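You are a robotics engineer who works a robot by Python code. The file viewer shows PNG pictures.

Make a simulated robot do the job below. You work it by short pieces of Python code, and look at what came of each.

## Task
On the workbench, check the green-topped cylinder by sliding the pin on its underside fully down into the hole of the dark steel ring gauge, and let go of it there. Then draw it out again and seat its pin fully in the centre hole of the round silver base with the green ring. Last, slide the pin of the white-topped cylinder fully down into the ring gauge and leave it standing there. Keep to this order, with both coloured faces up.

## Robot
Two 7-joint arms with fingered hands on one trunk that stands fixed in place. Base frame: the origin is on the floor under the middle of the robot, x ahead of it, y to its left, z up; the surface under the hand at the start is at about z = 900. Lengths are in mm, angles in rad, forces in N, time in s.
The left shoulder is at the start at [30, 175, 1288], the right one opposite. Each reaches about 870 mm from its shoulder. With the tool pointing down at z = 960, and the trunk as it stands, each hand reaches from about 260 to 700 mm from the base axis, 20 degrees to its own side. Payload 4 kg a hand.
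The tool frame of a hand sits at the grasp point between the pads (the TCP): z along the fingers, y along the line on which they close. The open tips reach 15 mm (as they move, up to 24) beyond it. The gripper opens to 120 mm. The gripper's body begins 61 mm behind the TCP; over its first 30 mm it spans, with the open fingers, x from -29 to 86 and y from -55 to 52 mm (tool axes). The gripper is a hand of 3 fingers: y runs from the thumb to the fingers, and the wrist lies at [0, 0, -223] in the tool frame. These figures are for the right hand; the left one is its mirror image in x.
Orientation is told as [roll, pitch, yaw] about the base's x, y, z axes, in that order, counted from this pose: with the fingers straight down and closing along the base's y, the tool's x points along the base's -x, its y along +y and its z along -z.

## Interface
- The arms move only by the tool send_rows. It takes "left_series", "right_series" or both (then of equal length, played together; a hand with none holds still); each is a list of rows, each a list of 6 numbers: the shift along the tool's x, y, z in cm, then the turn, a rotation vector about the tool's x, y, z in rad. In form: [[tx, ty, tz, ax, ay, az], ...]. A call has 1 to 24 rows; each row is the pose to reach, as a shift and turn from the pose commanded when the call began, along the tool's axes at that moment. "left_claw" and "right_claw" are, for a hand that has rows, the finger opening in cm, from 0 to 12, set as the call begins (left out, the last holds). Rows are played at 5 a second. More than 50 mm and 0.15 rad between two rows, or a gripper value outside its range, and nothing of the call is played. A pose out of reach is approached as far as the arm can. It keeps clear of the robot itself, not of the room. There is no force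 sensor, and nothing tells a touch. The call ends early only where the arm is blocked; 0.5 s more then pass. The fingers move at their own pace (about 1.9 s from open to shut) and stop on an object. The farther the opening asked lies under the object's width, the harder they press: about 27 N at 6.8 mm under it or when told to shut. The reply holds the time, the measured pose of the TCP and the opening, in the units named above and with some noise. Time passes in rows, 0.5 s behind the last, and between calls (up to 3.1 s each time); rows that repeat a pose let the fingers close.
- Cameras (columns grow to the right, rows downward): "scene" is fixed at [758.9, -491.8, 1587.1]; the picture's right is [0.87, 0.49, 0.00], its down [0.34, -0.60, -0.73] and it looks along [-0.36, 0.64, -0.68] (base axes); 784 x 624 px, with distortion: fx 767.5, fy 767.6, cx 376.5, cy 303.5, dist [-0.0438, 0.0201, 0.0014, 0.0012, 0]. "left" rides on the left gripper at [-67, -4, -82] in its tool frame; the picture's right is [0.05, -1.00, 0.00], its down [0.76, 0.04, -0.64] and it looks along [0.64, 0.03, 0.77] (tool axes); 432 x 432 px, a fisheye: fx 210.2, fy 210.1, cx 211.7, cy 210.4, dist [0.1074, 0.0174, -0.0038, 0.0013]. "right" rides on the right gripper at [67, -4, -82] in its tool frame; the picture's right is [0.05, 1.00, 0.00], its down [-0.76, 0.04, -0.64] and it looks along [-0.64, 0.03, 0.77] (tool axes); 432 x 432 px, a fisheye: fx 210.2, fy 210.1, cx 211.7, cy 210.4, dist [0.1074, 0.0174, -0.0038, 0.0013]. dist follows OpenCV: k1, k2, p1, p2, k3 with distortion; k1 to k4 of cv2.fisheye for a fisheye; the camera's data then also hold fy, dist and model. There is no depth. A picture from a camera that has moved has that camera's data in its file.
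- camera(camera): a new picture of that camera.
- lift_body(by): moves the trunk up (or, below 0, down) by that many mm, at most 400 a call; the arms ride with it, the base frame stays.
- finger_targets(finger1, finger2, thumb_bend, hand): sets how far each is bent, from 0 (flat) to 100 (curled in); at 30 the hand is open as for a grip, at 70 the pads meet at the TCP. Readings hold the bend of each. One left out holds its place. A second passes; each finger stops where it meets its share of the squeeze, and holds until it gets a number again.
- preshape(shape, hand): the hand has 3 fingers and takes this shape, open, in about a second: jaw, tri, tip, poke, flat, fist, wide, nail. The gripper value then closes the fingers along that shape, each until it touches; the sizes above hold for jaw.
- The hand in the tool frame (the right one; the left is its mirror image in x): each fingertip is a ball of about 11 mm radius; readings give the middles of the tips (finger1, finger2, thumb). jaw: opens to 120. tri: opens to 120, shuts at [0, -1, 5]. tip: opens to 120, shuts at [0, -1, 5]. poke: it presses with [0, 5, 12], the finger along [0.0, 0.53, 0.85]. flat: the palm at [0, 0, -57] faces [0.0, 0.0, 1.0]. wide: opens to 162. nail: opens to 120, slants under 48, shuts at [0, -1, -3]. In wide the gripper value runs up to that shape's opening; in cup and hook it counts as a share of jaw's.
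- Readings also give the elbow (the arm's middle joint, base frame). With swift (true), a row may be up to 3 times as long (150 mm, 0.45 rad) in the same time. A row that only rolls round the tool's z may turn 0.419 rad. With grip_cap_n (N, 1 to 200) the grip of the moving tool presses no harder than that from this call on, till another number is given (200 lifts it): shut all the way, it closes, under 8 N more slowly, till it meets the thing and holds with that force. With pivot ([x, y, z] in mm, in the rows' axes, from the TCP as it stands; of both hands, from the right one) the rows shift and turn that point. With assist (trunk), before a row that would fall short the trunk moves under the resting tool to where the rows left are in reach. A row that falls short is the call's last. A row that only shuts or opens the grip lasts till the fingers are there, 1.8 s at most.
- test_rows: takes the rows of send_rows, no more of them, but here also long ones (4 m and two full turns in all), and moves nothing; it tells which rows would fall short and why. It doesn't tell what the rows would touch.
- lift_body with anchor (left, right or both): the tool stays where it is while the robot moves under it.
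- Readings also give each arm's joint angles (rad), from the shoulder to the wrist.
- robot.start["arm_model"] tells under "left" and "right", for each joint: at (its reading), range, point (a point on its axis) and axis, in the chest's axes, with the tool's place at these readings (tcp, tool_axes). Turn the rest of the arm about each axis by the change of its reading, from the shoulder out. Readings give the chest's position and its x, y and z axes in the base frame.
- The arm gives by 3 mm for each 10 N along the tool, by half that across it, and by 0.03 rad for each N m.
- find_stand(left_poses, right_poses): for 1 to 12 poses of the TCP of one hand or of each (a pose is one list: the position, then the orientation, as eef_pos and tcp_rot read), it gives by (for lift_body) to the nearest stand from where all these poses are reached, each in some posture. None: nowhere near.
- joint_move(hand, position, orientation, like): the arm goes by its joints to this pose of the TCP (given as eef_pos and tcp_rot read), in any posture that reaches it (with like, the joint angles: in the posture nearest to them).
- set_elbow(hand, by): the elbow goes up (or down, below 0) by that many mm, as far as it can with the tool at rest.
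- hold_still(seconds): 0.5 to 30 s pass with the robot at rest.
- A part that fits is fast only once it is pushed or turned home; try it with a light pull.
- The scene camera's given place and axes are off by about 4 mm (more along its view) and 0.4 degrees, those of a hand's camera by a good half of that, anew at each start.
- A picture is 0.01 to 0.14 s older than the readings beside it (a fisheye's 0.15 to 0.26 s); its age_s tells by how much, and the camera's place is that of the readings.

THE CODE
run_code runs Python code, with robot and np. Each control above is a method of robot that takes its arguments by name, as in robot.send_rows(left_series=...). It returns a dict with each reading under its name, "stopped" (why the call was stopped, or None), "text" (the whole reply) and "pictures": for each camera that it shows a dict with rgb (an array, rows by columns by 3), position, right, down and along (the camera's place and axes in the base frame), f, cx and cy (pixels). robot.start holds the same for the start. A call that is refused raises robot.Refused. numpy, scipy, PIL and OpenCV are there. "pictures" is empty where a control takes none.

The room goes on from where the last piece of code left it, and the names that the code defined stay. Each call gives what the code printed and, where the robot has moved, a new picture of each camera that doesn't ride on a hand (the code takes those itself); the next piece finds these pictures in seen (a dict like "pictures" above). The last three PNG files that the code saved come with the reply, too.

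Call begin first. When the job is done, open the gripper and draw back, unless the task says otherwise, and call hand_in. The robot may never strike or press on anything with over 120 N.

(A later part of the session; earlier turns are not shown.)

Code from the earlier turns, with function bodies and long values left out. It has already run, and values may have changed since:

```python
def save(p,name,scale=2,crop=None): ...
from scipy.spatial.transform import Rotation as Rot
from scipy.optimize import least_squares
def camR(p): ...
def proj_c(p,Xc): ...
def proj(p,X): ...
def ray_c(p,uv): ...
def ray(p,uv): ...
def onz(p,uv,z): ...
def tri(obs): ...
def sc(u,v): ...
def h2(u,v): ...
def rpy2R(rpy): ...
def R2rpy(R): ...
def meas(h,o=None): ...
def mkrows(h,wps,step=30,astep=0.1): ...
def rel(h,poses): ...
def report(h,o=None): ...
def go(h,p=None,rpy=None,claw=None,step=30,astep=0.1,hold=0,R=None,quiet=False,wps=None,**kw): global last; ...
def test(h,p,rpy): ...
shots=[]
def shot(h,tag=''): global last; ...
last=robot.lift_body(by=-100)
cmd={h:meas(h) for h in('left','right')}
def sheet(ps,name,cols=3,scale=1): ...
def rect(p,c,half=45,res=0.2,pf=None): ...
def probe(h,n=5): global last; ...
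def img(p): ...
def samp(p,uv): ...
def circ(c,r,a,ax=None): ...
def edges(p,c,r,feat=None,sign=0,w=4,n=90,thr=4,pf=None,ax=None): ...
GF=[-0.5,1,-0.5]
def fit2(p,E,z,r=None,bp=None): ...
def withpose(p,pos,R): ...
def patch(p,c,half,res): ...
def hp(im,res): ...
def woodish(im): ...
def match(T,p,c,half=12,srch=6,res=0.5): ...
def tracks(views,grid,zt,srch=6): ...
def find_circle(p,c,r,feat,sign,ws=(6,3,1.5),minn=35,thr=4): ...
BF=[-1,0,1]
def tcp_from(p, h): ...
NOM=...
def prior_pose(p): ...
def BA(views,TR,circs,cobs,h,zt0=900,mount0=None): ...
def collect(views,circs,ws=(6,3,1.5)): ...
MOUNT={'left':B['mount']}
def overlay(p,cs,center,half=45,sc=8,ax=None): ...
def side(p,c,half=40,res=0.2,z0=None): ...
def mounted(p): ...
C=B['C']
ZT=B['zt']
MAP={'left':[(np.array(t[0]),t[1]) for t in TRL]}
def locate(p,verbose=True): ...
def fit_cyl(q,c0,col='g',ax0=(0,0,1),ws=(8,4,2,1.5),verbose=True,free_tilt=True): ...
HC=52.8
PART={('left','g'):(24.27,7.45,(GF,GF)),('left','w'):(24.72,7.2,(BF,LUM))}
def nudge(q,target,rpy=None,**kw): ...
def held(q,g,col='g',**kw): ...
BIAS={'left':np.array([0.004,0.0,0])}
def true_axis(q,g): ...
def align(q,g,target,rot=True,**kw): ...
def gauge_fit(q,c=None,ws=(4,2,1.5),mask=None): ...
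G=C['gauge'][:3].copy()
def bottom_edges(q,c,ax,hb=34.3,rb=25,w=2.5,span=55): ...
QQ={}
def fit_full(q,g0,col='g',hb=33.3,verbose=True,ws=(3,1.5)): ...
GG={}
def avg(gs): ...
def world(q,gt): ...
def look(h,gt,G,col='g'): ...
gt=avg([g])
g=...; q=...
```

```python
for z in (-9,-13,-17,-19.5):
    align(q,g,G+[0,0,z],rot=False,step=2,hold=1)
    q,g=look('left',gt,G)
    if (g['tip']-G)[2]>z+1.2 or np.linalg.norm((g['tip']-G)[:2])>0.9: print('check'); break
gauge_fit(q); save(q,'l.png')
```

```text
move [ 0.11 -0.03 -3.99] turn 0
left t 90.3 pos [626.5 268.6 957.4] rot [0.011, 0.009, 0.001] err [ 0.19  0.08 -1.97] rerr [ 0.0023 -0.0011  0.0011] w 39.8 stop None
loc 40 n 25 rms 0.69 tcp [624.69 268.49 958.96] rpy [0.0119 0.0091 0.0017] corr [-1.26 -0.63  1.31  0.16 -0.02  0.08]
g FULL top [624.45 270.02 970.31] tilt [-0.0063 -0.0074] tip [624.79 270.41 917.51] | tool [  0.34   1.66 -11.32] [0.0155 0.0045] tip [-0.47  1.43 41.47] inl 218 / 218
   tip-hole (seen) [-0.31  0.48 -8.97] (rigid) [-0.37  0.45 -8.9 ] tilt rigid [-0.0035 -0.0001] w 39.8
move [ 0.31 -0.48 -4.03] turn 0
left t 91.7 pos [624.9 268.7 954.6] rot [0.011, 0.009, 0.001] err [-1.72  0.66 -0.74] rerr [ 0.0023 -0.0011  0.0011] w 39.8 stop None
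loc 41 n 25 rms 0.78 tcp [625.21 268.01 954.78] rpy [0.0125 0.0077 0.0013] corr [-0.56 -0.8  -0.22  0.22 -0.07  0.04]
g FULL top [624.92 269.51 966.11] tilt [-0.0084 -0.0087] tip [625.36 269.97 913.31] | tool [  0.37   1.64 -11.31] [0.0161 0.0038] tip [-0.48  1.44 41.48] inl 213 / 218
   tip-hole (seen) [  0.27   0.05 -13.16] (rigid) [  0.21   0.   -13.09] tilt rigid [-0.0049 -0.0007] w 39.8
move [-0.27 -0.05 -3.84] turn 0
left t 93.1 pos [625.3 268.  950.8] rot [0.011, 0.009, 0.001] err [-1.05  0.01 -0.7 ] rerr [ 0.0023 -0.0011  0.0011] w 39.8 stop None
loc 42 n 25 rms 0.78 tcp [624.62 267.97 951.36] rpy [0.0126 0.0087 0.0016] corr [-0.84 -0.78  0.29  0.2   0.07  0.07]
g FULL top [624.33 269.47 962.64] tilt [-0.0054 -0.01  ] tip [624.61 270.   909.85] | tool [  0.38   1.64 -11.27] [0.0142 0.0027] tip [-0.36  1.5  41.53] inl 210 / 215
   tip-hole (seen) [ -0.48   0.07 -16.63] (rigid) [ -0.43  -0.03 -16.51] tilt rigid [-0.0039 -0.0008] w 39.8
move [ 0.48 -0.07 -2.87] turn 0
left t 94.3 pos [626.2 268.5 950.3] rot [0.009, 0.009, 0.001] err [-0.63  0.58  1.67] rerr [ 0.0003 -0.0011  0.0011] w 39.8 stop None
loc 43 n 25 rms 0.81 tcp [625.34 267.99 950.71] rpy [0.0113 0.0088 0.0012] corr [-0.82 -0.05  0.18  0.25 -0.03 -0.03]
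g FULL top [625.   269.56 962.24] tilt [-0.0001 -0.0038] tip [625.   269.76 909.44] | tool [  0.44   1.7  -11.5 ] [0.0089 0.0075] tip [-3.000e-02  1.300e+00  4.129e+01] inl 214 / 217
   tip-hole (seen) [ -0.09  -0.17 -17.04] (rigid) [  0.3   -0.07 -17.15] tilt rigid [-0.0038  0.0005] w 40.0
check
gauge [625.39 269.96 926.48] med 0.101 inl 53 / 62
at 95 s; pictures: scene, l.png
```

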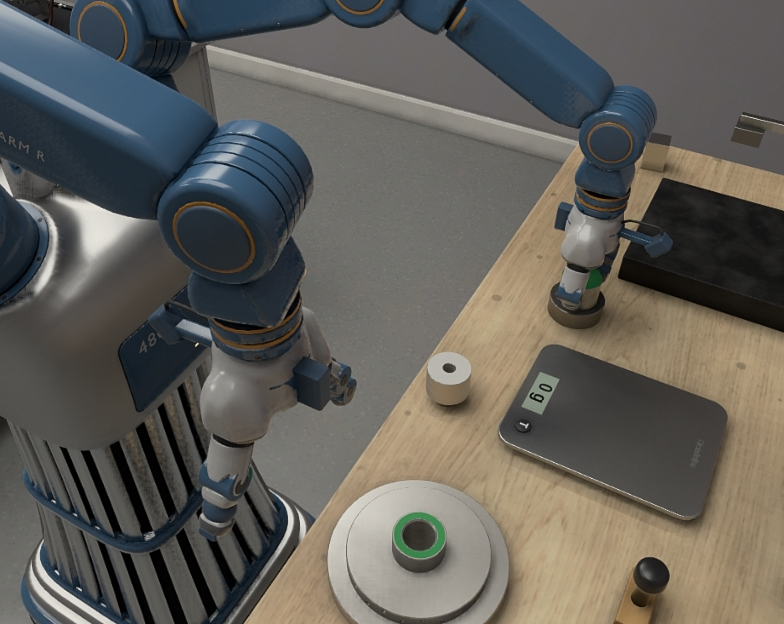

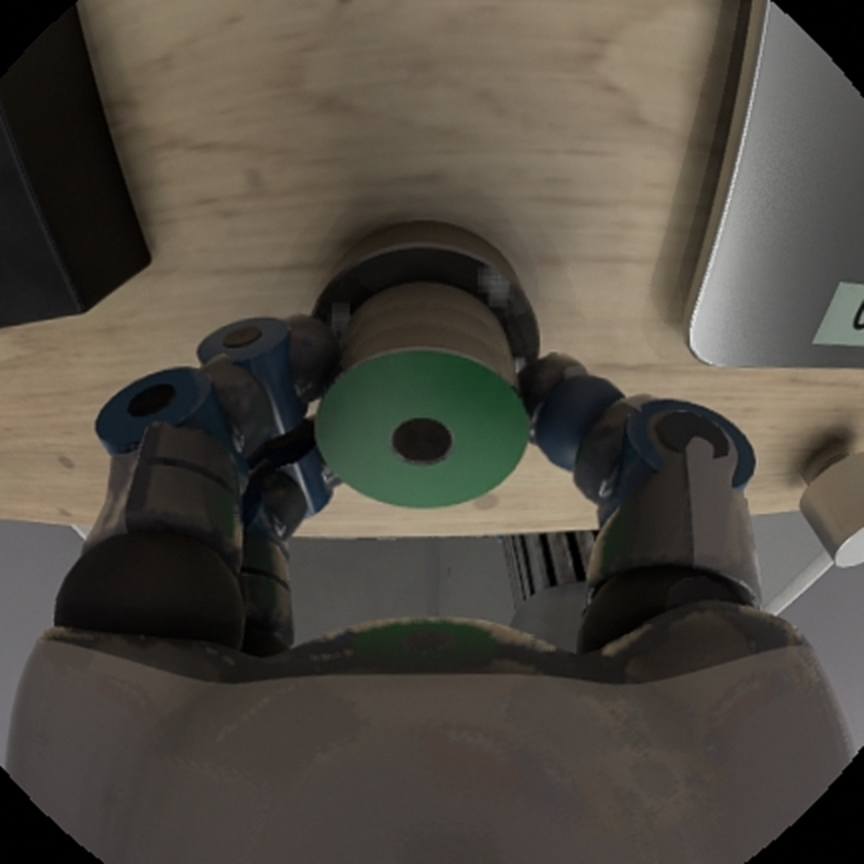

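```python
go('left',cmd['left'][0]+[0,0,1.5],hold=1)
go('left',claw=56,hold=4)
go('left',claw=76,hold=3)
q=locate(shot('left')); g=fit_full(q,fit_cyl(q,g['c'],verbose=False))
go('left',[625,268,1000],[0,0,0],step=12)
q=locate(shot('left')); g=fit_full(q,fit_cyl(q,g['c'],verbose=False)); gauge_fit(q)
go('left',[600,200,1000],[0,0,0],step=25)
q1=locate(shot('left')); g=fit_full(q1,fit_cyl(q1,g['c'],verbose=False)); gauge_fit(q1)
save(q1,'l.png')
s=robot.camera(camera='scene')['pictures']['scene']; save(s,'s.png',8,(520,240,640,350))
```

```text
left t 95.3 pos [626.4 268.5 950.3] rot [0.009, 0.009, 0.001] err [-0.43  0.58  0.17] rerr [ 0.0003 -0.0011  0.0011] w 40.0 stop None
left t 97.5 pos [626.7 268.5 949.8] rot [0.011, 0.009, 0.001] err [-0.13  0.58 -0.33] rerr [ 0.0023 -0.0011  0.0011] w 55.3 stop None
left t 98.9 pos [626.7 268.4 949.8] rot [0.011, 0.009, 0.001] err [-0.13  0.48 -0.33] rerr [ 0.0023 -0.0011  0.0011] w 75.9 stop None
loc 44 n 26 rms 0.84 tcp [625.79 268.08 950.22] rpy [0.011  0.009  0.0019] corr [-0.83 -0.49 -0.21  0.04  0.01 -0.01]
g FULL top [625.19 269.69 962.23] tilt [-0.0006  0.0013] tip [625.22 269.62 909.43] | tool [  0.71   1.74 -11.99] [0.0096 0.0123] tip [ 0.2   1.09 40.81] inl 208 / 216
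left t 101.0 pos [621.9 267.3 998.7] rot [0.002, 0.003, 0.002] err [-3.1 -0.7 -1.3] rerr [0.002 0.003 0.002] w 76.0 stop None
loc 45 n 69 rms 1.04 tcp [622.53 266.47 999.  ] rpy [0.003  0.0036 0.0021] corr [ 0.21 -1.16 -0.21  0.07 -0.   -0.02]
g FULL top [625.03 269.71 961.92] tilt [0.0058 0.001 ] tip [624.73 269.66 909.12] | tool [-2.64  3.13 37.08] [-0.0022  0.004 ] tip [-2.52  2.92 89.88] inl 197 / 216
gauge [625.16 269.96 926.48] med 0.159 inl 87 / 116
left t 102.6 pos [597.3 201.6 998.6] rot [0.004, 0.003, 0.002] err [-2.7  1.6 -1.4] rerr [0.004 0.003 0.002] w 76.0 stop None
loc 46 n 90 rms 0.74 tcp [597.13 200.68 998.87] rpy [0.0031 0.0033 0.0021] corr [-0.47  0.45  0.09  0.1  -0.    0.01]
g FULL top [625.08 269.86 961.9 ] tilt [0.0075 0.001 ] tip [624.68 269.81 909.1 ] | tool [-28.22  69.    37.1 ] [-0.0042  0.0041] tip [-28.    68.79  89.9 ] inl 178 / 193
gauge [625.09 269.88 926.48] med 0.104 inl 95 / 117
at 103 s; pictures: scene, l.png, s.png
```

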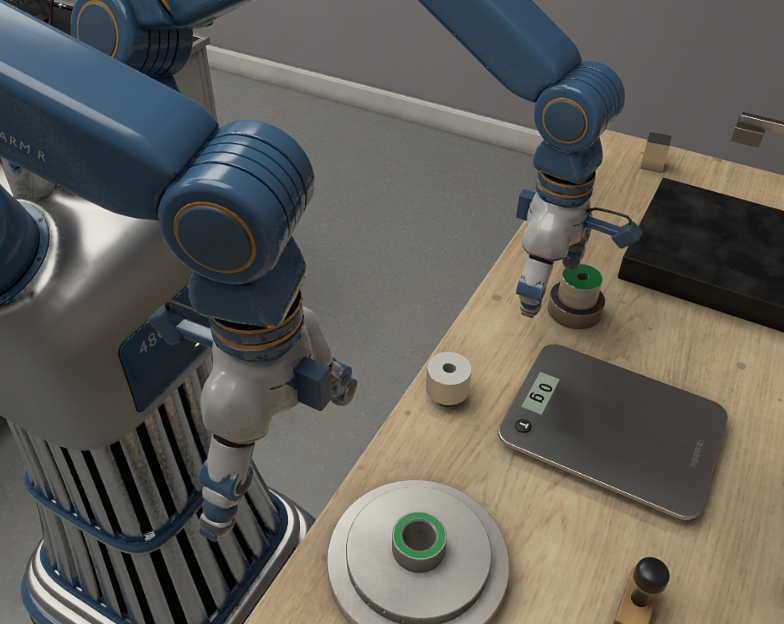

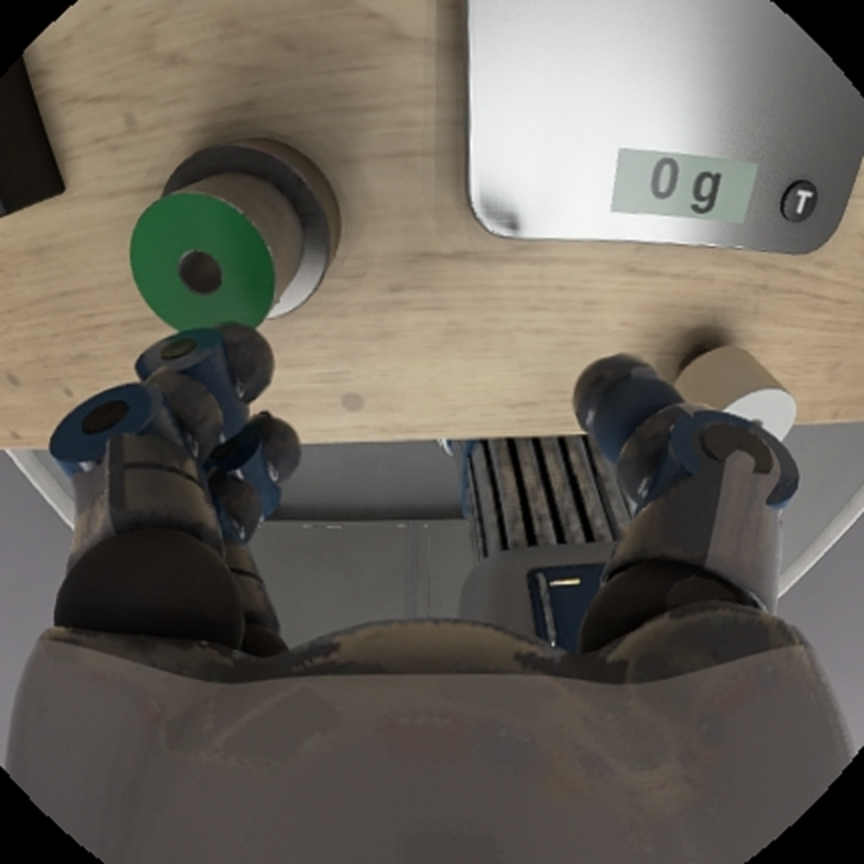

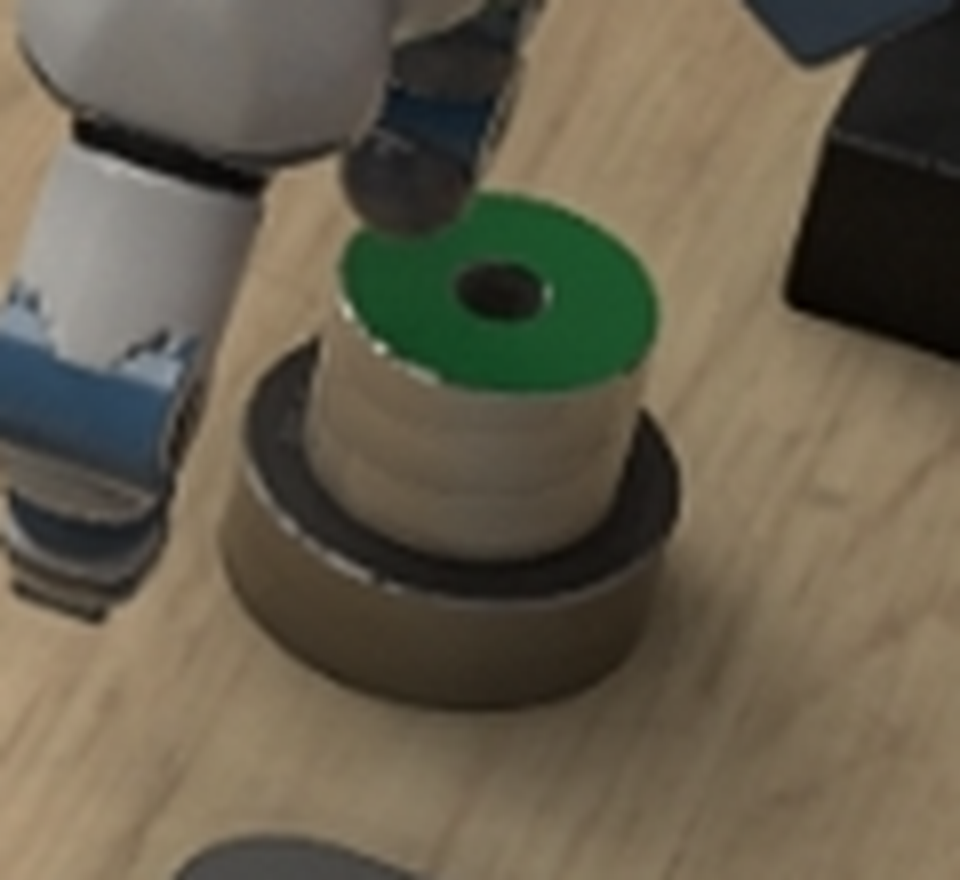

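```python
Rside=Rot.from_rotvec([0,-0.87,0]).as_matrix()@rpy2R([0,0,-np.pi+0.001])
wps=[([540,250,1030],rpy2R([0,0,0])),([540,260,1030],rpy2R([0,0,-1.57])),([540,270,1030],rpy2R([0,0,-3.13])),([540,270,1010],Rside),([560,270,955],Rside)]
print(robot.test_rows(left_series=rel('left',mkrows('left',wps,60,0.3)))['text'])
```

```text
every row is in reach
left fingertips at the last pose, as now bent (base frame): [[553.0, 222.0, 939.0], [573.0, 222.0, 962.0], [561.0, 320.0, 952.0]]
at 103 s; pictures: scene
```

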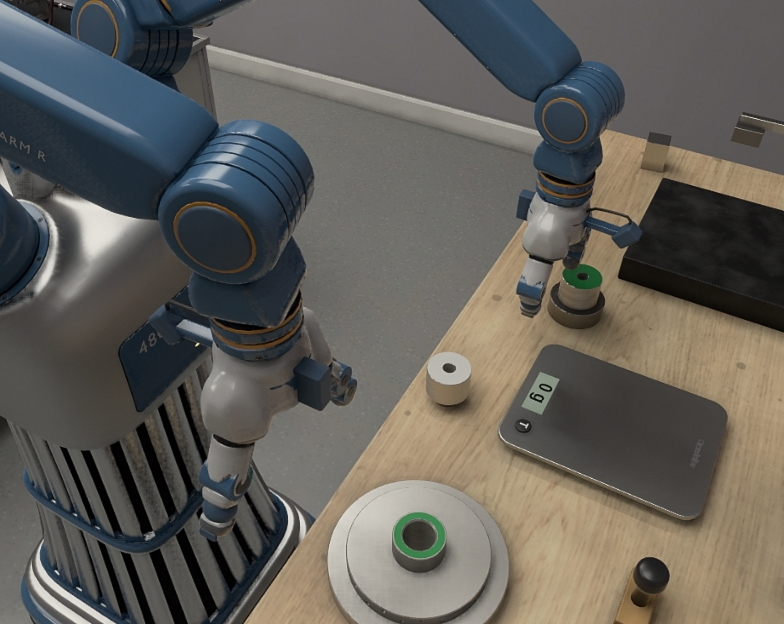

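```python
go('left',wps=wps[:4],claw=120,astep=0.14)
go('left',wps=wps[4:],step=15)
p=shot('left'); q=mounted(p); print(q['position'])
save(p,'l.png')
save(p,'o.png',8,(150,160,280,290))
```

```text
left t 111.5 pos [ 539.4  269.6 1009.2] rot [-0.002, 0.871, 3.141] err [-0.6 -0.4 -0.8] rerr [ 0.0021 -0.001   0.0003] w 119.2 stop None
left t 112.9 pos [557.9 270.5 953.4] rot [-0.002, 0.869, 3.14] err [-2.1  0.5 -1.6] rerr [ 0.0021  0.001  -0.0007] w 119.1 stop None
[452.86074993 273.52644383 957.33620338]
at 113 s; pictures: scene, l.png, o.png
```

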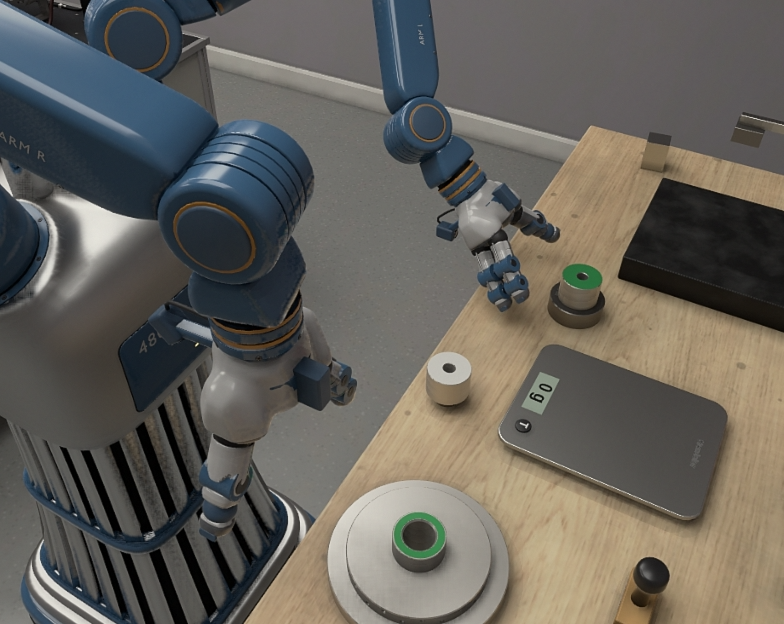

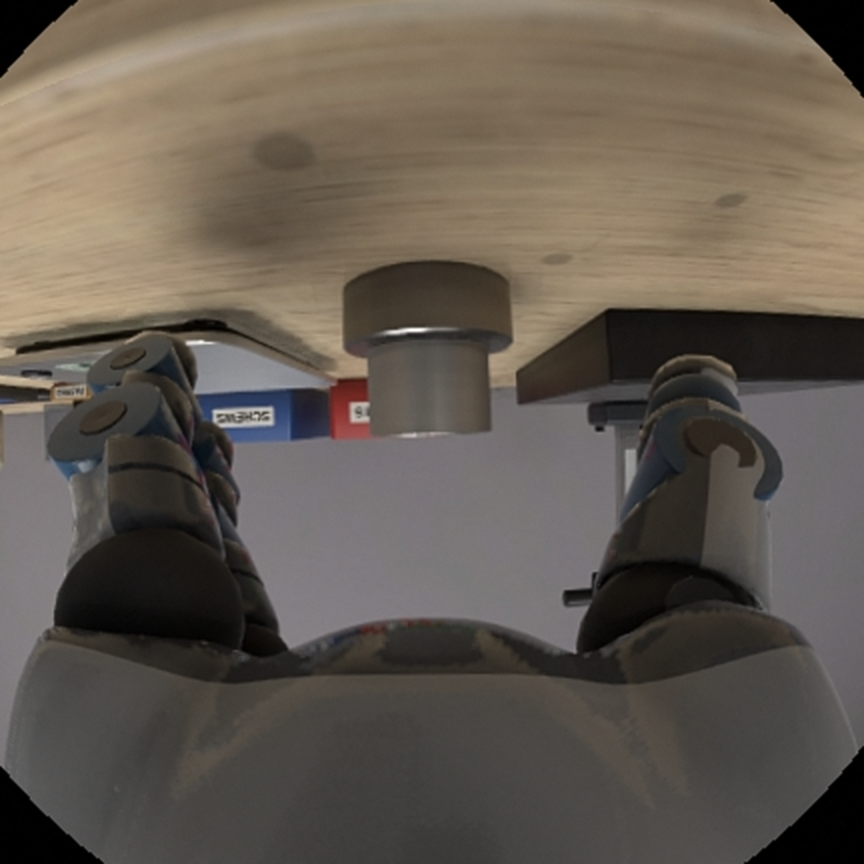

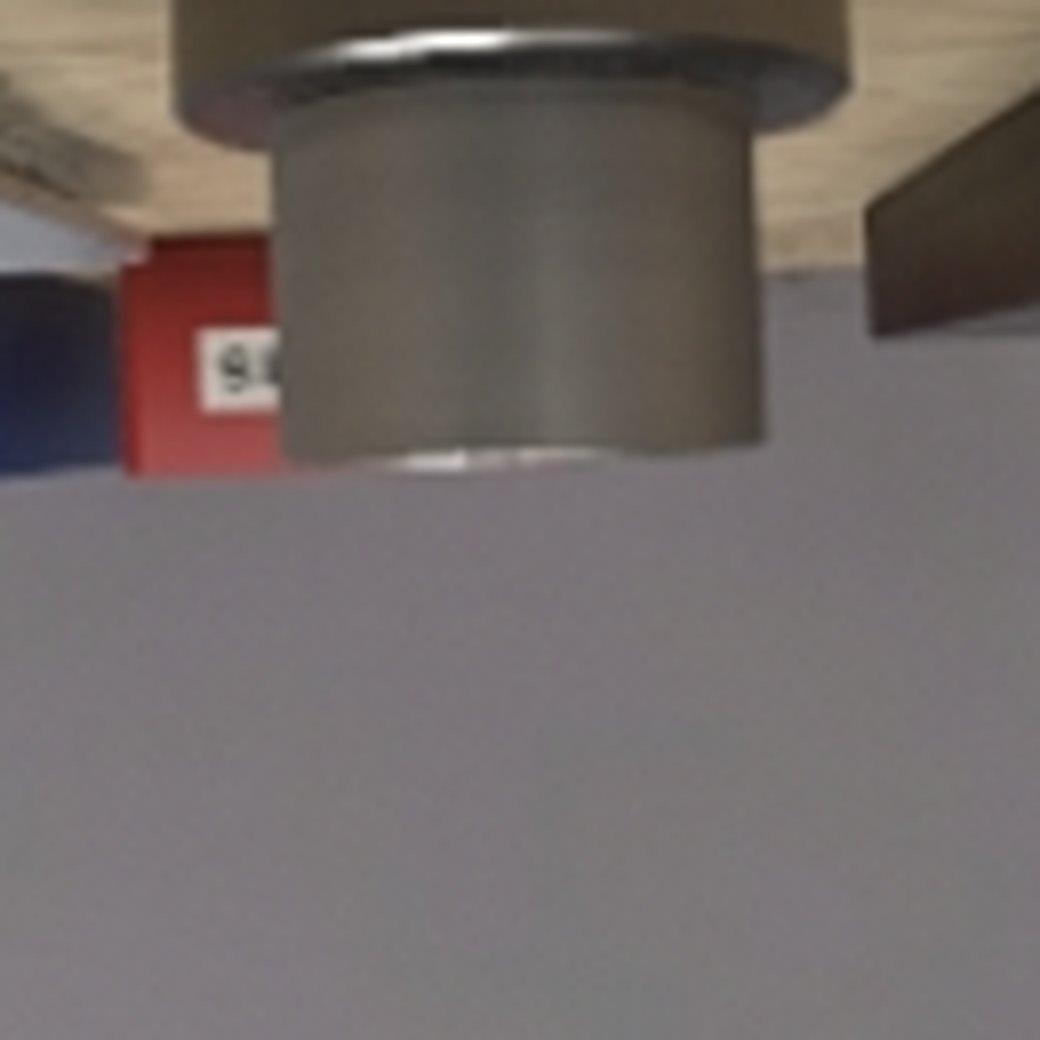

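```python
go('left',wps=[([540,270,1010],Rside),([540,270,1040],rpy2R([0,0,-3.13])),([540,270,1040],rpy2R([0,0,-1.57])),([560,290,1040],rpy2R([0,0,0]))],astep=0.14)
n0=len(shots)
for p,rpy in [([600,-151,1030],[0,0,0]),([612,-151,1000],[0,0,0]),([600,-100,1010],[0,0,0]),([570,-30,1010],[0,0,0]),([540,-22,1010],[0,0,-1.57]),([580,-120,1010],[0,0,-1.57]),([560,-150,1020],[0,0,-2.9]),([600,-150,1020],[0,0,-0.8]),([590,-160,1020],[0,0,1.0]),([590,-130,1040],[0.4,0,0]),([590,-130,1040],[-0.4,0,0]),([610,-150,1030],[0,-0.45,0])]:
    go('right',p,rpy,astep=0.14); shot('right')
sheet(shots[n0:],'sheet.png',4)
```

```text
left t 121.0 pos [ 559.9  289.2 1039.1] rot [0.002, -0.004, -0.002] err [-0.1 -0.8 -0.9] rerr [ 0.002 -0.004 -0.002] w 119.1 stop None
right t 122.6 pos [ 600.1 -150.9 1030.1] rot [0.0, 0.002, 0.0] err [0.1 0.1 0.1] rerr [0.    0.002 0.   ] w 120.2 stop None
right t 124.0 pos [ 613.2 -150.5  998.4] rot [0.0, 0.002, 0.0] err [ 1.2  0.5 -1.6] rerr [0.    0.002 0.   ] w 120.2 stop None
right t 125.4 pos [ 600.5 -101.  1007.4] rot [-0.002, 0.0, 0.0] err [ 0.5 -1.  -2.6] rerr [-0.002  0.     0.   ] w 120.2 stop None
right t 127.0 pos [ 570.9  -29.7 1007.8] rot [0.0, 0.0, 0.0] err [ 0.9  0.3 -2.2] rerr [0. 0. 0.] w 120.2 stop None
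right t 130.3 pos [ 540.4  -21.2 1007.4] rot [-0.001, -0.001, -1.574] err [ 0.4  0.8 -2.6] rerr [-0.001  0.001 -0.004] w 120.2 stop None
right t 132.0 pos [ 580.7 -117.  1007.8] rot [-0.003, 0.0, -1.568] err [ 0.7  3.  -2.2] rerr [-0.     0.003  0.002] w 120.2 stop None
right t 134.9 pos [ 560.1 -150.1 1017.4] rot [0.001, -0.001, -2.905] err [ 0.1 -0.1 -2.6] rerr [-0.0012  0.0007 -0.005 ] w 120.2 stop None
right t 138.9 pos [ 600.3 -149.  1017.8] rot [-0.002, 0.001, -0.798] err [ 0.3  1.  -2.2] rerr [-0.0007  0.0021  0.002 ] w 120.2 stop None
right t 142.3 pos [ 589.9 -158.7 1018.3] rot [0.0, 0.003, 1.005] err [-0.1  1.3 -1.7] rerr [-0.0025  0.0016  0.005 ] w 120.2 stop None
right t 144.8 pos [ 590.4 -129.9 1038.8] rot [0.398, 0.001, -0.006] err [ 0.4  0.1 -1.2] rerr [-0.002  0.001 -0.006] w 120.2 stop None
right t 146.9 pos [ 590.7 -130.1 1038.4] rot [-0.404, 0.001, -0.002] err [ 0.7 -0.1 -1.6] rerr [-0.004  0.001 -0.002] w 120.2 stop None
right t 149.0 pos [ 610.7 -149.8 1028.1] rot [0.002, -0.453, 0.003] err [ 0.7  0.2 -1.9] rerr [ 0.0018 -0.003   0.0039] w 120.2 stop None
at 150 s; pictures: scene, sheet.png
```

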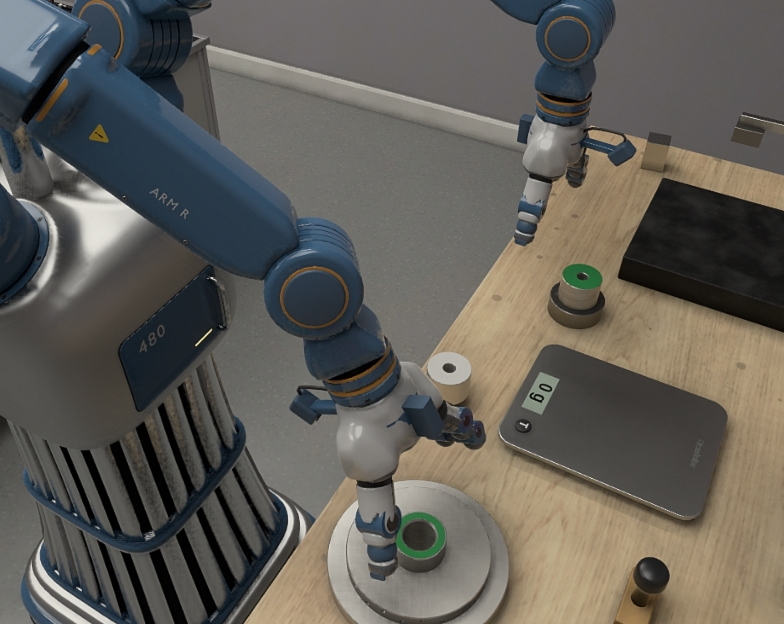

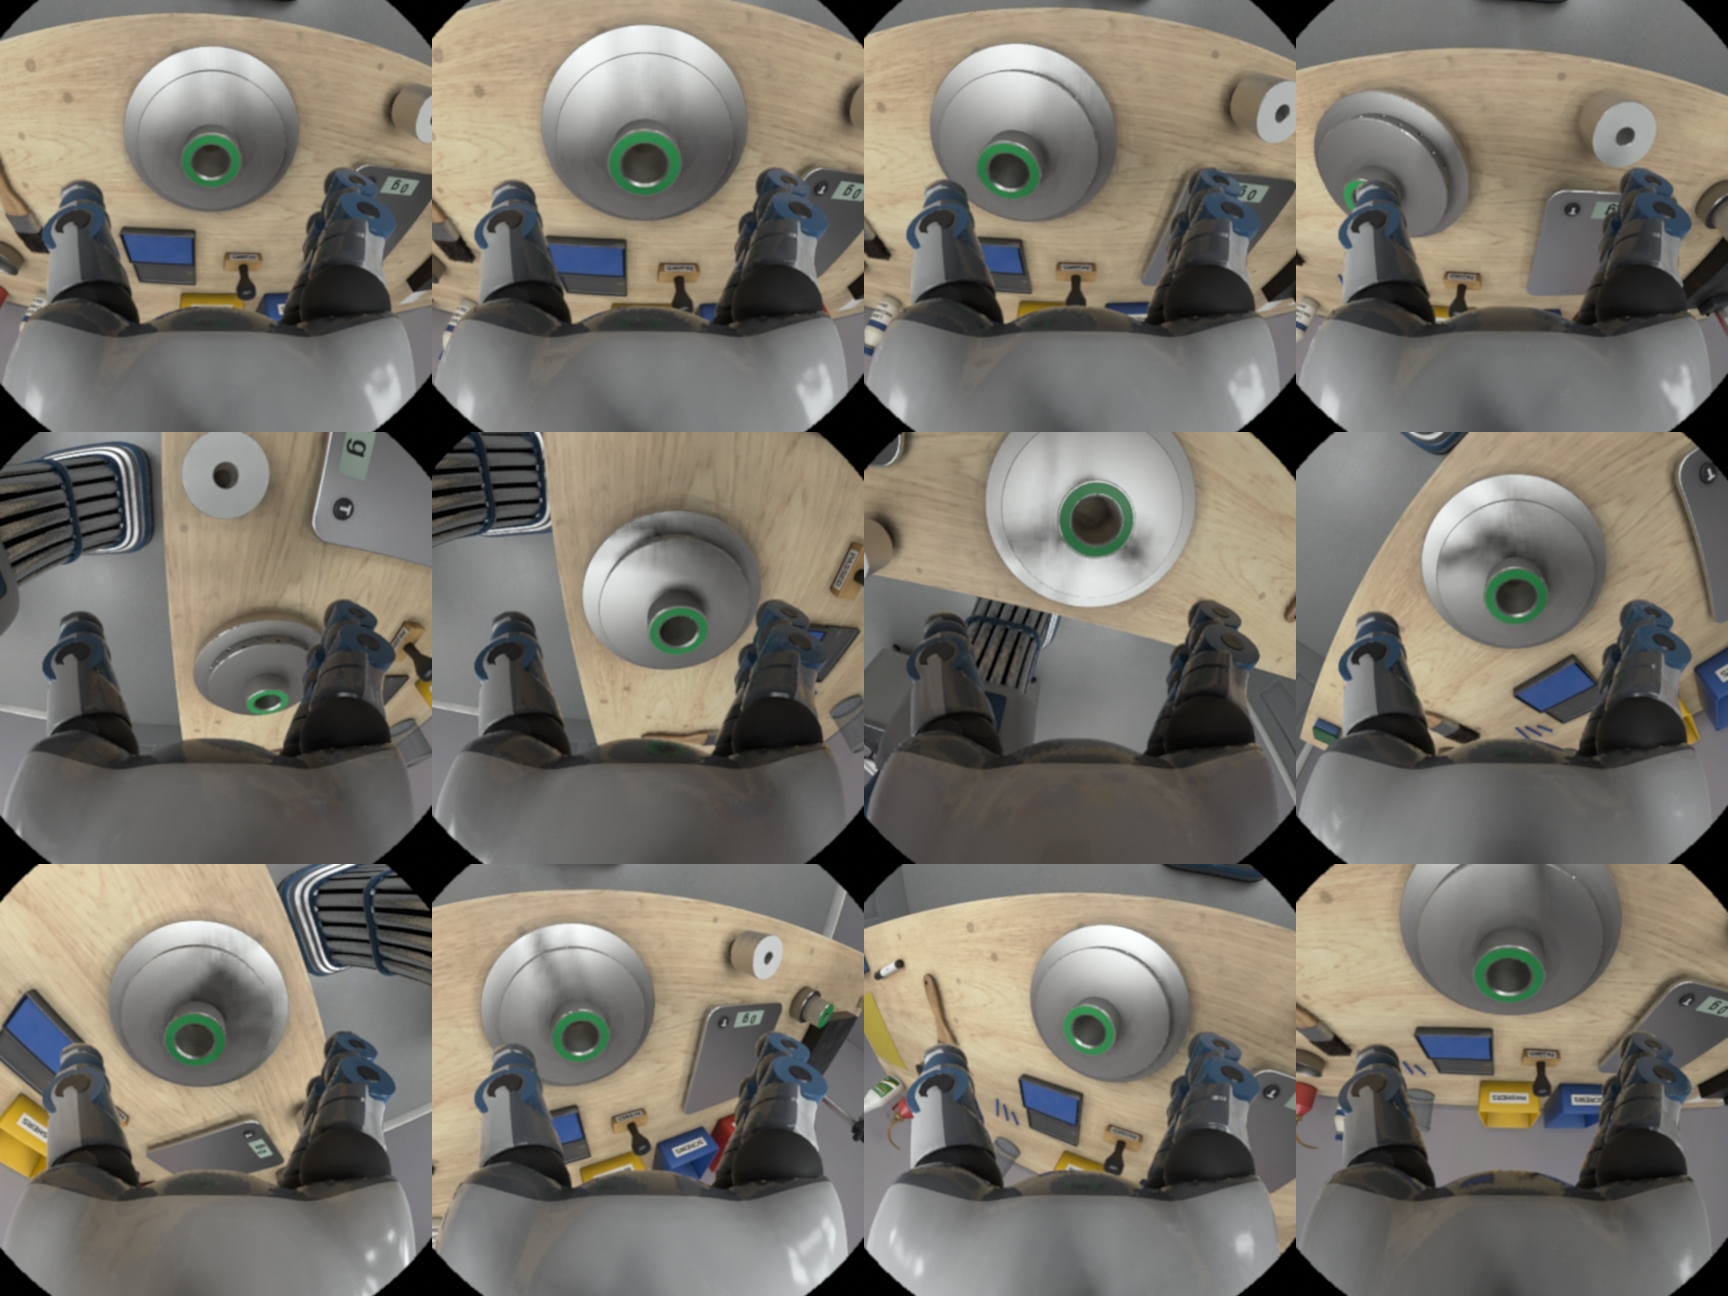

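```python
Rs=[s for s in shots if s['hand']=='right']
NOM['right']=(np.mean([s['R'].T@(s['position']-s['tcp']) for s in Rs],0),Rot.from_matrix([s['R'].T@camR(s) for s in Rs]).mean().as_matrix())
MOUNT['right']=NOM['right']
V=[mounted(p) for p in Rs]
gridR=[(x,y) for x in np.arange(520,780,14) for y in np.arange(-350,140,18)]
def collectR(views,circs,ws):
    cobs=[]
    for k,p in enumerate(views):
        for n,c in circs.items():
            f=find_circle(p,c[:3],c[3],*{'bo':(GF,-1),'bi':(GF,1),'w':(BF,-1),'rim':(BF,-1)}[n],ws=ws,thr=2)
            if f and f[2]<0.25: cobs.append((k,n,f[0]))
    return cobs
for v in V[2:8]:
    f=find_circle(v,[612,-151,953],24.5,GF,-1,ws=(8,4,2)); print(v['i'],f and (np.round(f[1],2),f[2]))
circsR={'bo':[612,-151,953,24.5],'w':[544,54,954,24.7]}
ztR=901.5
for rnd in range(2):
    TRR=tracks(V,gridR,ztR); cobs=collectR(V,circsR,(7,3,1.5) if rnd==0 else (3,2,1.5)); print(len(TRR),len(cobs))
    BR=BA(Rs,TRR,circsR,cobs,'right',ztR)
    V=[withpose(p,P[0],P[1]) for p,P in zip(Rs,BR['P'])]; ztR=BR['zt']; circsR={n:list(c) for n,c in BR['C'].items()}
    if rnd==0: circsR['bi']=circsR['bo'][:3]+[16.5]
MOUNT['right']=BR['mount']; CR=BR['C']; RQ={v['i']:v for v in V}
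MAP['right']=[(np.array(t[0]),t[1]) for t in tracks(V,gridR,ztR)]
c=CR['bo']
sheet([overlay(RQ[i],[(c[:3],c[3],(255,0,0)),(c[:3],CR['bi'][3],(255,255,0)),([c[0],c[1],c[2]-1],15.2,(0,255,255))],c[:3],45,6) for i in (n0+1,n0+2,n0+6,n0+11)],'g.png',2)
```

```text
48 (array([ 612.96, -151.1 ,   24.01]), np.float64(0.04593461459239201))
49 (array([ 612.56, -150.82,   24.05]), np.float64(0.04537256939730305))
50 (array([ 613.25, -152.25,   23.96]), np.float64(0.039937089195762))
51 None
52 (array([ 612.62, -159.48,   24.51]), np.float64(0.19630745198245236))
53 (array([ 610.25, -153.18,   23.94]), np.float64(0.04285256613033184))
223 19
it 17 rms circ 0.4691226435178384 rms tex 0.6187603106695668
mount [-0.14  1.1  -0.13  0.11 -0.06  0.36] sd [0.36 0.31 0.99 0.04 0.1  0.11] table 901.77 1.12
bo [ 609.73 -149.57  959.22   23.06] [0.31 0.3  1.05 0.07]
w [544.39  52.19 953.84  24.76] [0.4  0.59 1.06 0.08]
pose corr rms [0.47 0.4  0.62 0.09 0.1  0.12]
219 31
it 53 rms circ 0.5747705552671498 rms tex 0.6021238239008366
mount [-0.09  1.07 -0.13  0.1  -0.06  0.38] sd [0.36 0.31 0.99 0.04 0.1  0.11] table 901.7 1.12
bo [ 609.68 -149.59  959.2    23.05] [0.3  0.3  1.05 0.07]
w [544.39  52.26 953.77  24.76] [0.4  0.59 1.06 0.08]
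bi [ 609.76 -149.62  959.33   16.57] [0.3  0.3  1.05 0.05]
pose corr rms [0.48 0.38 0.59 0.09 0.09 0.12]
at 150 s; pictures: g.png
```

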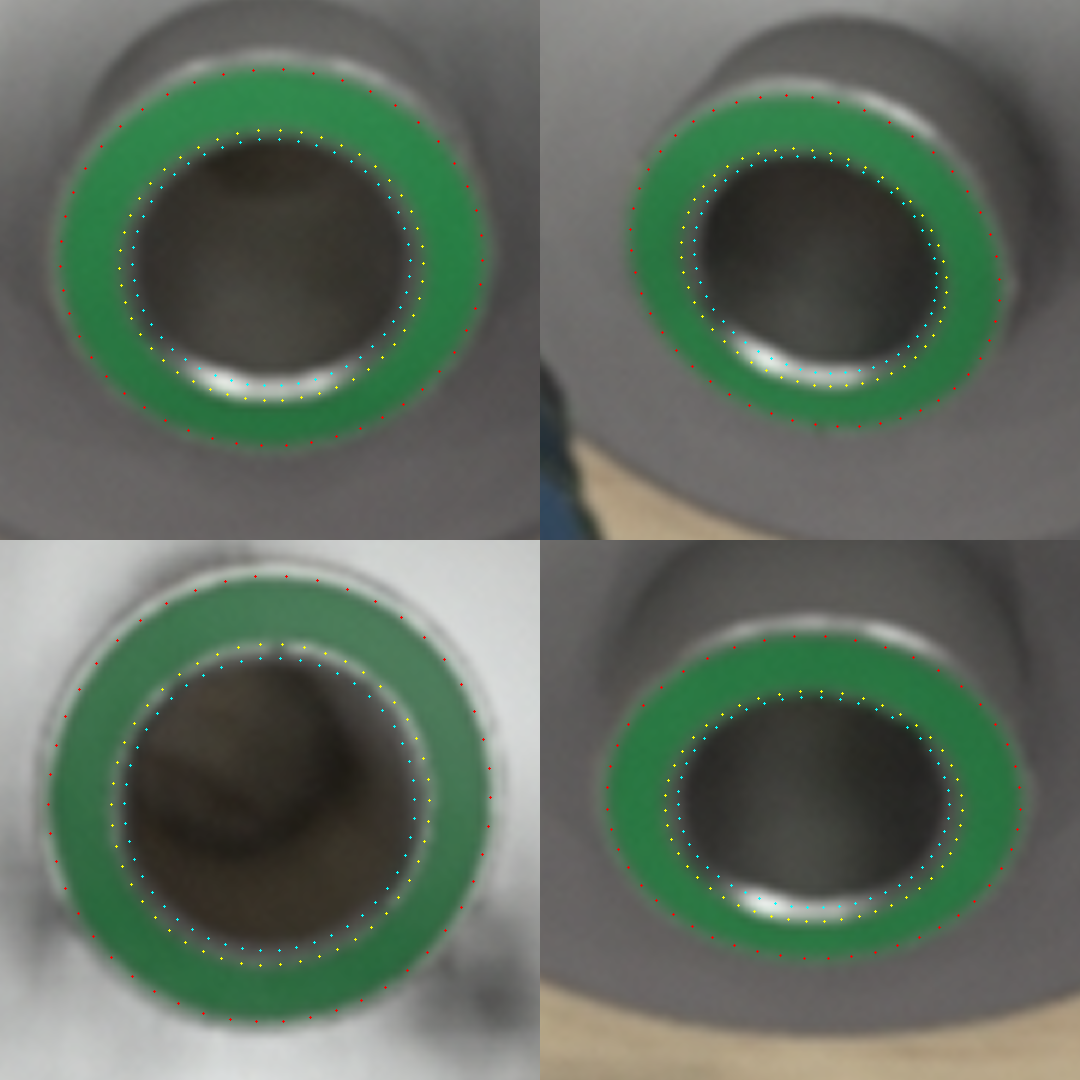

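```python
go('right',[520,-300,1080],[0,0,0],astep=0.14)
print(robot.test_rows(left_series=rel('left',mkrows('left',[([625,268,1000],rpy2R([0,0,0])),([545,120,1030],rpy2R([0,0,-0.8])),([540,-20,1020],rpy2R([0,0,-1.57])),([540,-20,943],rpy2R([0,0,-1.57]))],60,0.3)))['text'])
go('left',[625,268.5,995],[0,0,0],claw=76,step=20)
q=locate(shot('left')); g=fit_full(q,fit_cyl(q,[625.1,269.8,962],verbose=False)); gauge_fit(q)
assert np.linalg.norm(g['c']-[625.1,269.8,962])<1.5
nudge(q,g['c']+[0,-1.4,-10.5],step=10)
q=locate(shot('left')); g=fit_full(q,fit_cyl(q,g['c'],verbose=False))
save(q,'l.png')
```

```text
right t 151.5 pos [ 520.  -298.2 1077.1] rot [0.0, 0.005, 0.003] err [ 0.   1.8 -2.9] rerr [-0.     0.005  0.003] w 120.2 stop None
every row is in reach
left fingertips at the last pose, as now bent (base frame): [[610.0, -35.0, 936.0], [610.0, -5.0, 936.0], [467.0, -20.0, 939.0]]
left t 153.5 pos [623.6 267.2 994.2] rot [0.002, 0.002, -0.001] err [-1.4 -1.3 -0.8] rerr [ 0.002  0.002 -0.001] w 76.3 stop None
loc 60 n 60 rms 0.93 tcp [623.69 267.96 993.18] rpy [ 0.0016  0.0001 -0.0024] corr [-0.57  0.15 -0.31  0.11 -0.14 -0.03]
g FULL top [625.08 269.7  961.98] tilt [0.0037 0.001 ] tip [624.88 269.65 909.18] | tool [-1.38  1.7  31.2 ] [-0.0036  0.0026] tip [-1.19  1.56 84.  ] inl 205 / 215
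gauge [625.14 270.02 926.48] med 0.135 inl 93 / 116
left t 155.5 pos [624.7 267.9 952.3] rot [0.002, 0.002, -0.001] err [-1.69 -0.94 -1.  ] rerr [ 0.002  0.002 -0.001] w 76.4 stop None
loc 61 n 26 rms 0.8 tcp [624.68 267.8  952.89] rpy [ 0.0024  0.0007 -0.0023] corr [ 0.29 -0.43 -0.04  0.16  0.01 -0.12]
g FULL top [625.2  269.61 962.25] tilt [ 0.0008 -0.0005] tip [625.16 269.63 909.45] | tool [-0.51  1.84 -9.35] [-0.0001  0.002 ] tip [-0.5   1.73 43.45] inl 210 / 214
at 156 s; pictures: scene, l.png
```

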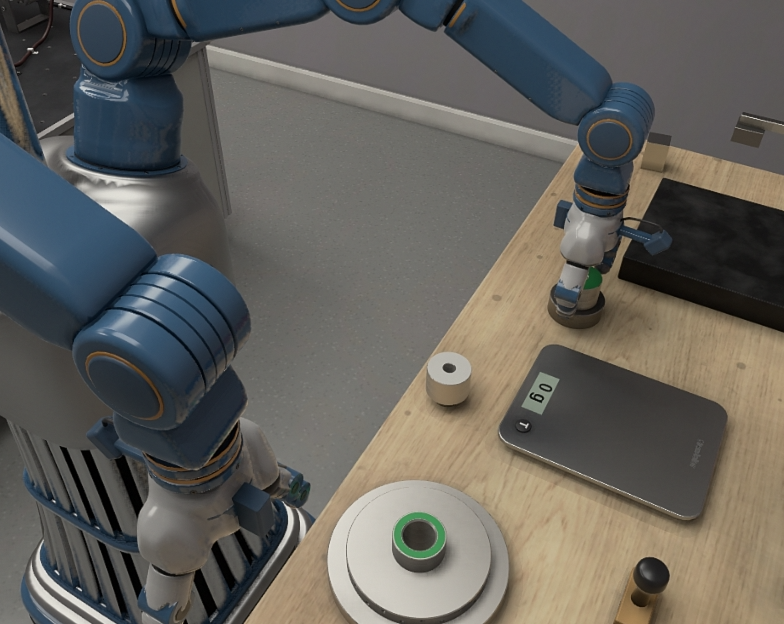

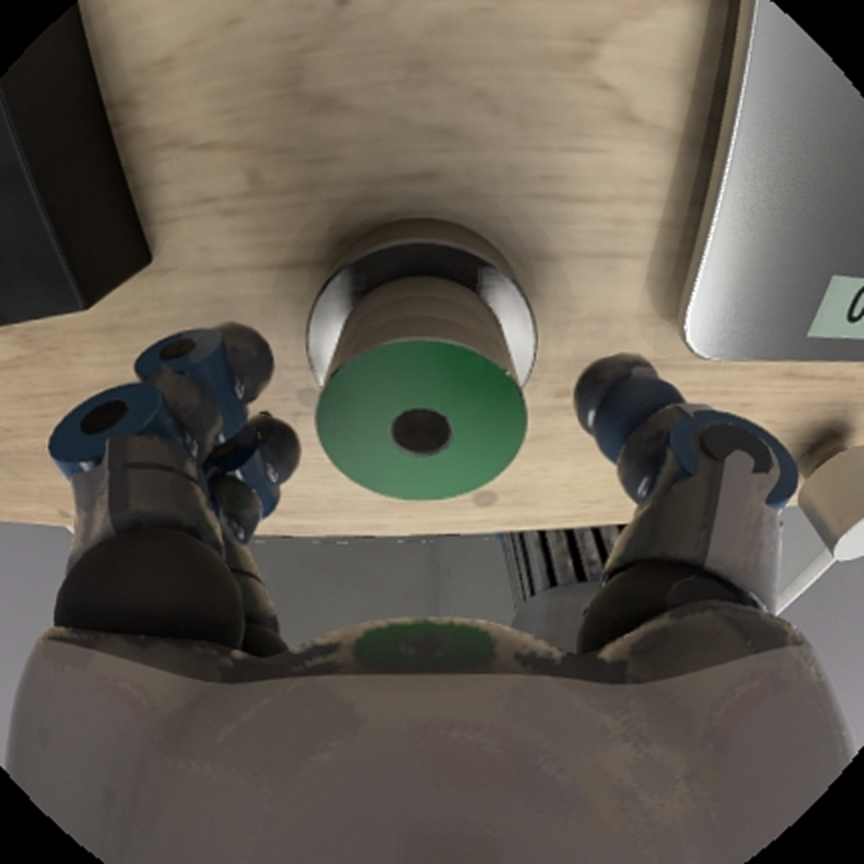

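```python
nudge(q,g['c']+[0.1,-1.7,-10.5],claw=58,hold=3)
q=locate(shot('left')); g=fit_full(q,fit_cyl(q,g['c'],verbose=False))
go('left',claw=0,hold=8,grip_cap_n=5)
go('left',claw=0,hold=5,grip_cap_n=25)
q=locate(shot('left')); g=fit_full(q,fit_cyl(q,g['c'],verbose=False)); gauge_fit(q); gt=avg([g])
for z in (-13,-7):
    align(q,g,G+[0,0,z],rot=(z==-13),step=2)
    q,g=look('left',gt,G); gauge_fit(q)
save(q,'l.png')
```

```text
left t 157.3 pos [626.1 268.4 951.4] rot [0.002, 0.002, -0.001] err [-0.9  -0.56 -0.75] rerr [ 0.002  0.002 -0.001] w 54.0 stop None
loc 62 n 25 rms 0.76 tcp [625.96 268.29 951.48] rpy [ 0.0022  0.0005 -0.0023] corr [-0.28 -0.29  0.19  0.14 -0.02 -0.1 ]
g FULL top [625.19 269.62 962.25] tilt [-0.0005 -0.0018] tip [625.22 269.72 909.45] | tool [  0.77   1.36 -10.77] [0.001  0.0004] tip [ 0.72  1.33 42.03] inl 205 / 212
left t 160.3 pos [626.1 268.3 951.3] rot [0.0, 0.002, -0.001] err [-0.9  -0.66 -0.85] rerr [ 0.     0.002 -0.001] w 43.1 stop None
left t 162.4 pos [625.9 268.1 951.1] rot [0.002, 0.002, -0.001] err [-1.1  -0.86 -1.05] rerr [ 0.002  0.002 -0.001] w 41.0 stop None
loc 63 n 24 rms 0.83 tcp [625.69 267.97 951.11] rpy [ 0.0029  0.0005 -0.0025] corr [-0.34 -0.23  0.16  0.19 -0.02 -0.13]
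g FULL top [624.39 270.92 962.82] tilt [0.0034 0.0196] tip [624.21 269.88 910.03] | tool [  1.31   2.98 -11.71] [-0.0029  0.0225] tip [ 1.46  1.79 41.08] inl 214 / 216
gauge [625.38 270.01 926.48] med 0.111 inl 54 / 65
move [ 0.74 -0.76  3.4 ] turn [ 0.0196 -0.0034  0.    ]
left t 163.5 pos [627.  268.5 954.1] rot [0.019, -0.003, -0.001] err [-0.75  0.31 -1.45] rerr [-0.0006  0.0004 -0.001 ] w 41.1 stop None
loc 64 n 26 rms 0.86 tcp [626.2  268.1  954.25] rpy [ 0.0228 -0.0042 -0.0026] corr [-1.03 -0.6  -0.42  0.26  0.05 -0.12]
g FULL top [624.77 270.81 966.01] tilt [-0.002   0.0022] tip [624.88 270.69 913.21] | tool [  1.39   2.97 -11.7 ] [-0.0021  0.025 ] tip [ 1.5   1.64 41.08] inl 218 / 218
   tip-hole (seen) [ -0.22   0.76 -13.27] (rigid) [ -0.17   0.91 -13.26] tilt rigid [-0.0013 -0.0003] w 41.0
gauge [625.31 269.99 926.48] med 0.128 inl 55 / 66
move [ 0.22 -0.76  6.27] turn 0
left t 165.2 pos [625.9 267.6 962.7] rot [0.02, -0.005, -0.003] err [-2.06  0.17  0.88] rerr [ 0.0004 -0.0016 -0.003 ] w 41.0 stop None
loc 65 n 32 rms 0.89 tcp [626.26 267.2  961.66] rpy [ 0.0222 -0.004  -0.003 ] corr [-0.63 -0.62 -0.06  0.18  0.04 -0.05]
g FULL top [624.87 269.77 973.37] tilt [-0.0051  0.0017] tip [625.14 269.68 920.57] | tool [  1.36   2.82 -11.66] [0.0011 0.0239] tip [ 1.3   1.56 41.13] inl 213 / 218
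   tip-hole (seen) [ 0.04 -0.25 -5.9 ] (rigid) [-0.12 -0.02 -5.85] tilt rigid [-0.0011  0.0003] w 41.0
gauge [625.24 269.99 926.48] med 0.175 inl 59 / 84
at 166 s; pictures: scene, l.png
```

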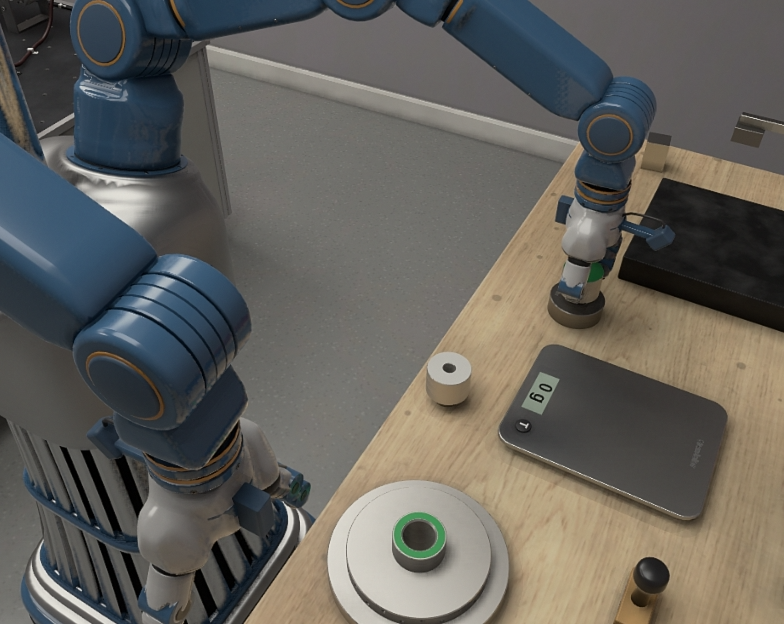

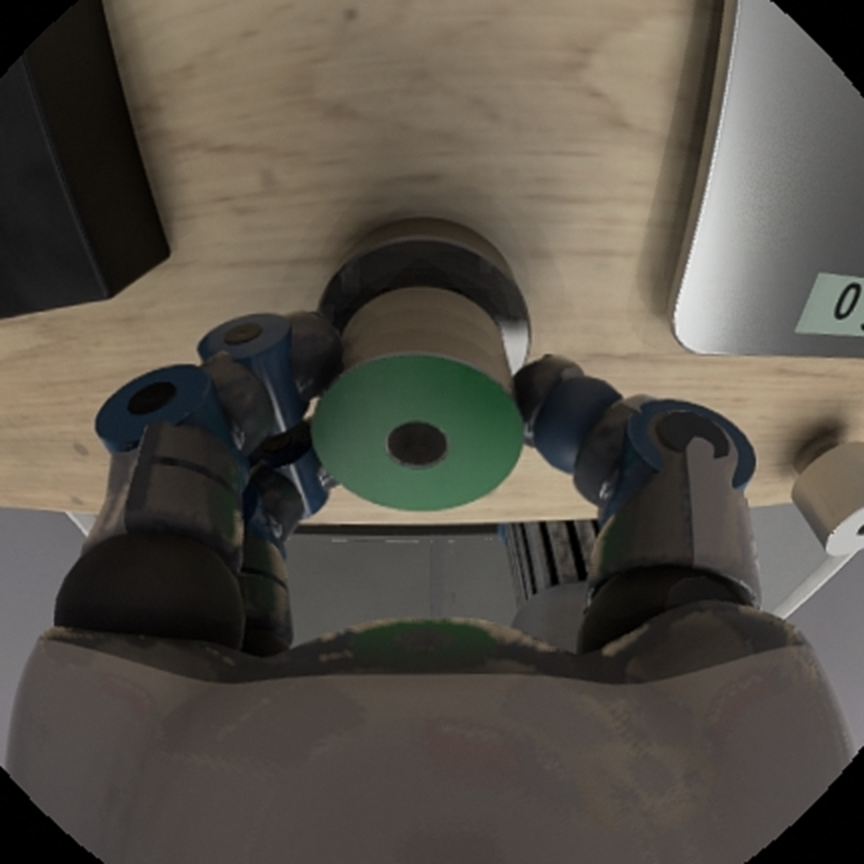

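```python
align(q,g,G+[0,0,8],rot=False,step=3)
q,g=look('left',gt,G); gauge_fit(q)
align(q,g,G+[0,0,62],rot=False,step=12)
Rc=cmd['left'][1]; zc=cmd['left'][0][2]
Rz=lambda a: Rot.from_rotvec([0,0,a]).as_matrix()
go('left',wps=[([560,130,zc],Rz(-0.8)@Rc),([542,-19,zc],Rz(-1.57)@Rc)],step=15,astep=0.08)
T=np.array([542,-19,ZT])
q,g=look('left',gt,T)
save(q,'l.png')
```

```text
move [-0.04  0.25 13.9 ] turn 0
left t 167.0 pos [626.3 268.4 974.1] rot [0.02, -0.005, -0.003] err [-1.62  0.73 -1.62] rerr [ 0.0004 -0.0016 -0.003 ] w 41.4 stop None
loc 66 n 37 rms 0.91 tcp [626.77 268.3  974.92] rpy [ 0.0217 -0.0033 -0.0029] corr [ 0.15 -0.64  0.76  0.19  0.06 -0.  ]
g FULL top [625.45 270.72 986.89] tilt [ 0.0043 -0.005 ] tip [625.22 270.98 934.09] | tool [  1.29   2.68 -11.92] [-0.0076  0.0167] tip [ 1.69  1.79 40.87] inl 199 / 217
   tip-hole (seen) [0.13 1.06 7.62] (rigid) [0.36 1.06 7.41] tilt rigid [-0.0004  0.0009] w 41.5
gauge [625.29 269.94 926.48] med 0.108 inl 74 / 86
move [-0.13 -1.06 54.38] turn 0
left t 169.1 pos [ 627.   267.4 1029.4] rot [0.02, -0.005, -0.003] err [-0.79  0.79 -0.71] rerr [ 0.0004 -0.0016 -0.003 ] w 41.6 stop None
left t 174.1 pos [ 540.3  -19.  1025.9] rot [0.018, -0.002, -1.567] err [-1.7   0.   -4.21] rerr [0.0014 0.0016 0.003 ] w 40.4 stop None
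loc 67 n 23 rms 0.8 tcp [ 539.93  -17.82 1027.75] rpy [ 0.0182 -0.0019 -1.5654] corr [-0.48  1.66  1.37  0.01 -0.06  0.01]
g FULL top [ 541.67  -16.4  1038.7 ] tilt [-0.0093 -0.0175] tip [542.17 -15.48 985.91] | tool [  1.38   1.95 -10.92] [-0.0194  0.0088] tip [ 2.41  1.49 41.87] inl 192 / 218
   tip-hole (seen) [ 0.17  3.52 83.32] (rigid) [ 0.45  2.57 84.12] tilt rigid [ 0.0044 -0.0009] w 40.4
at 175 s; pictures: scene, l.png
```

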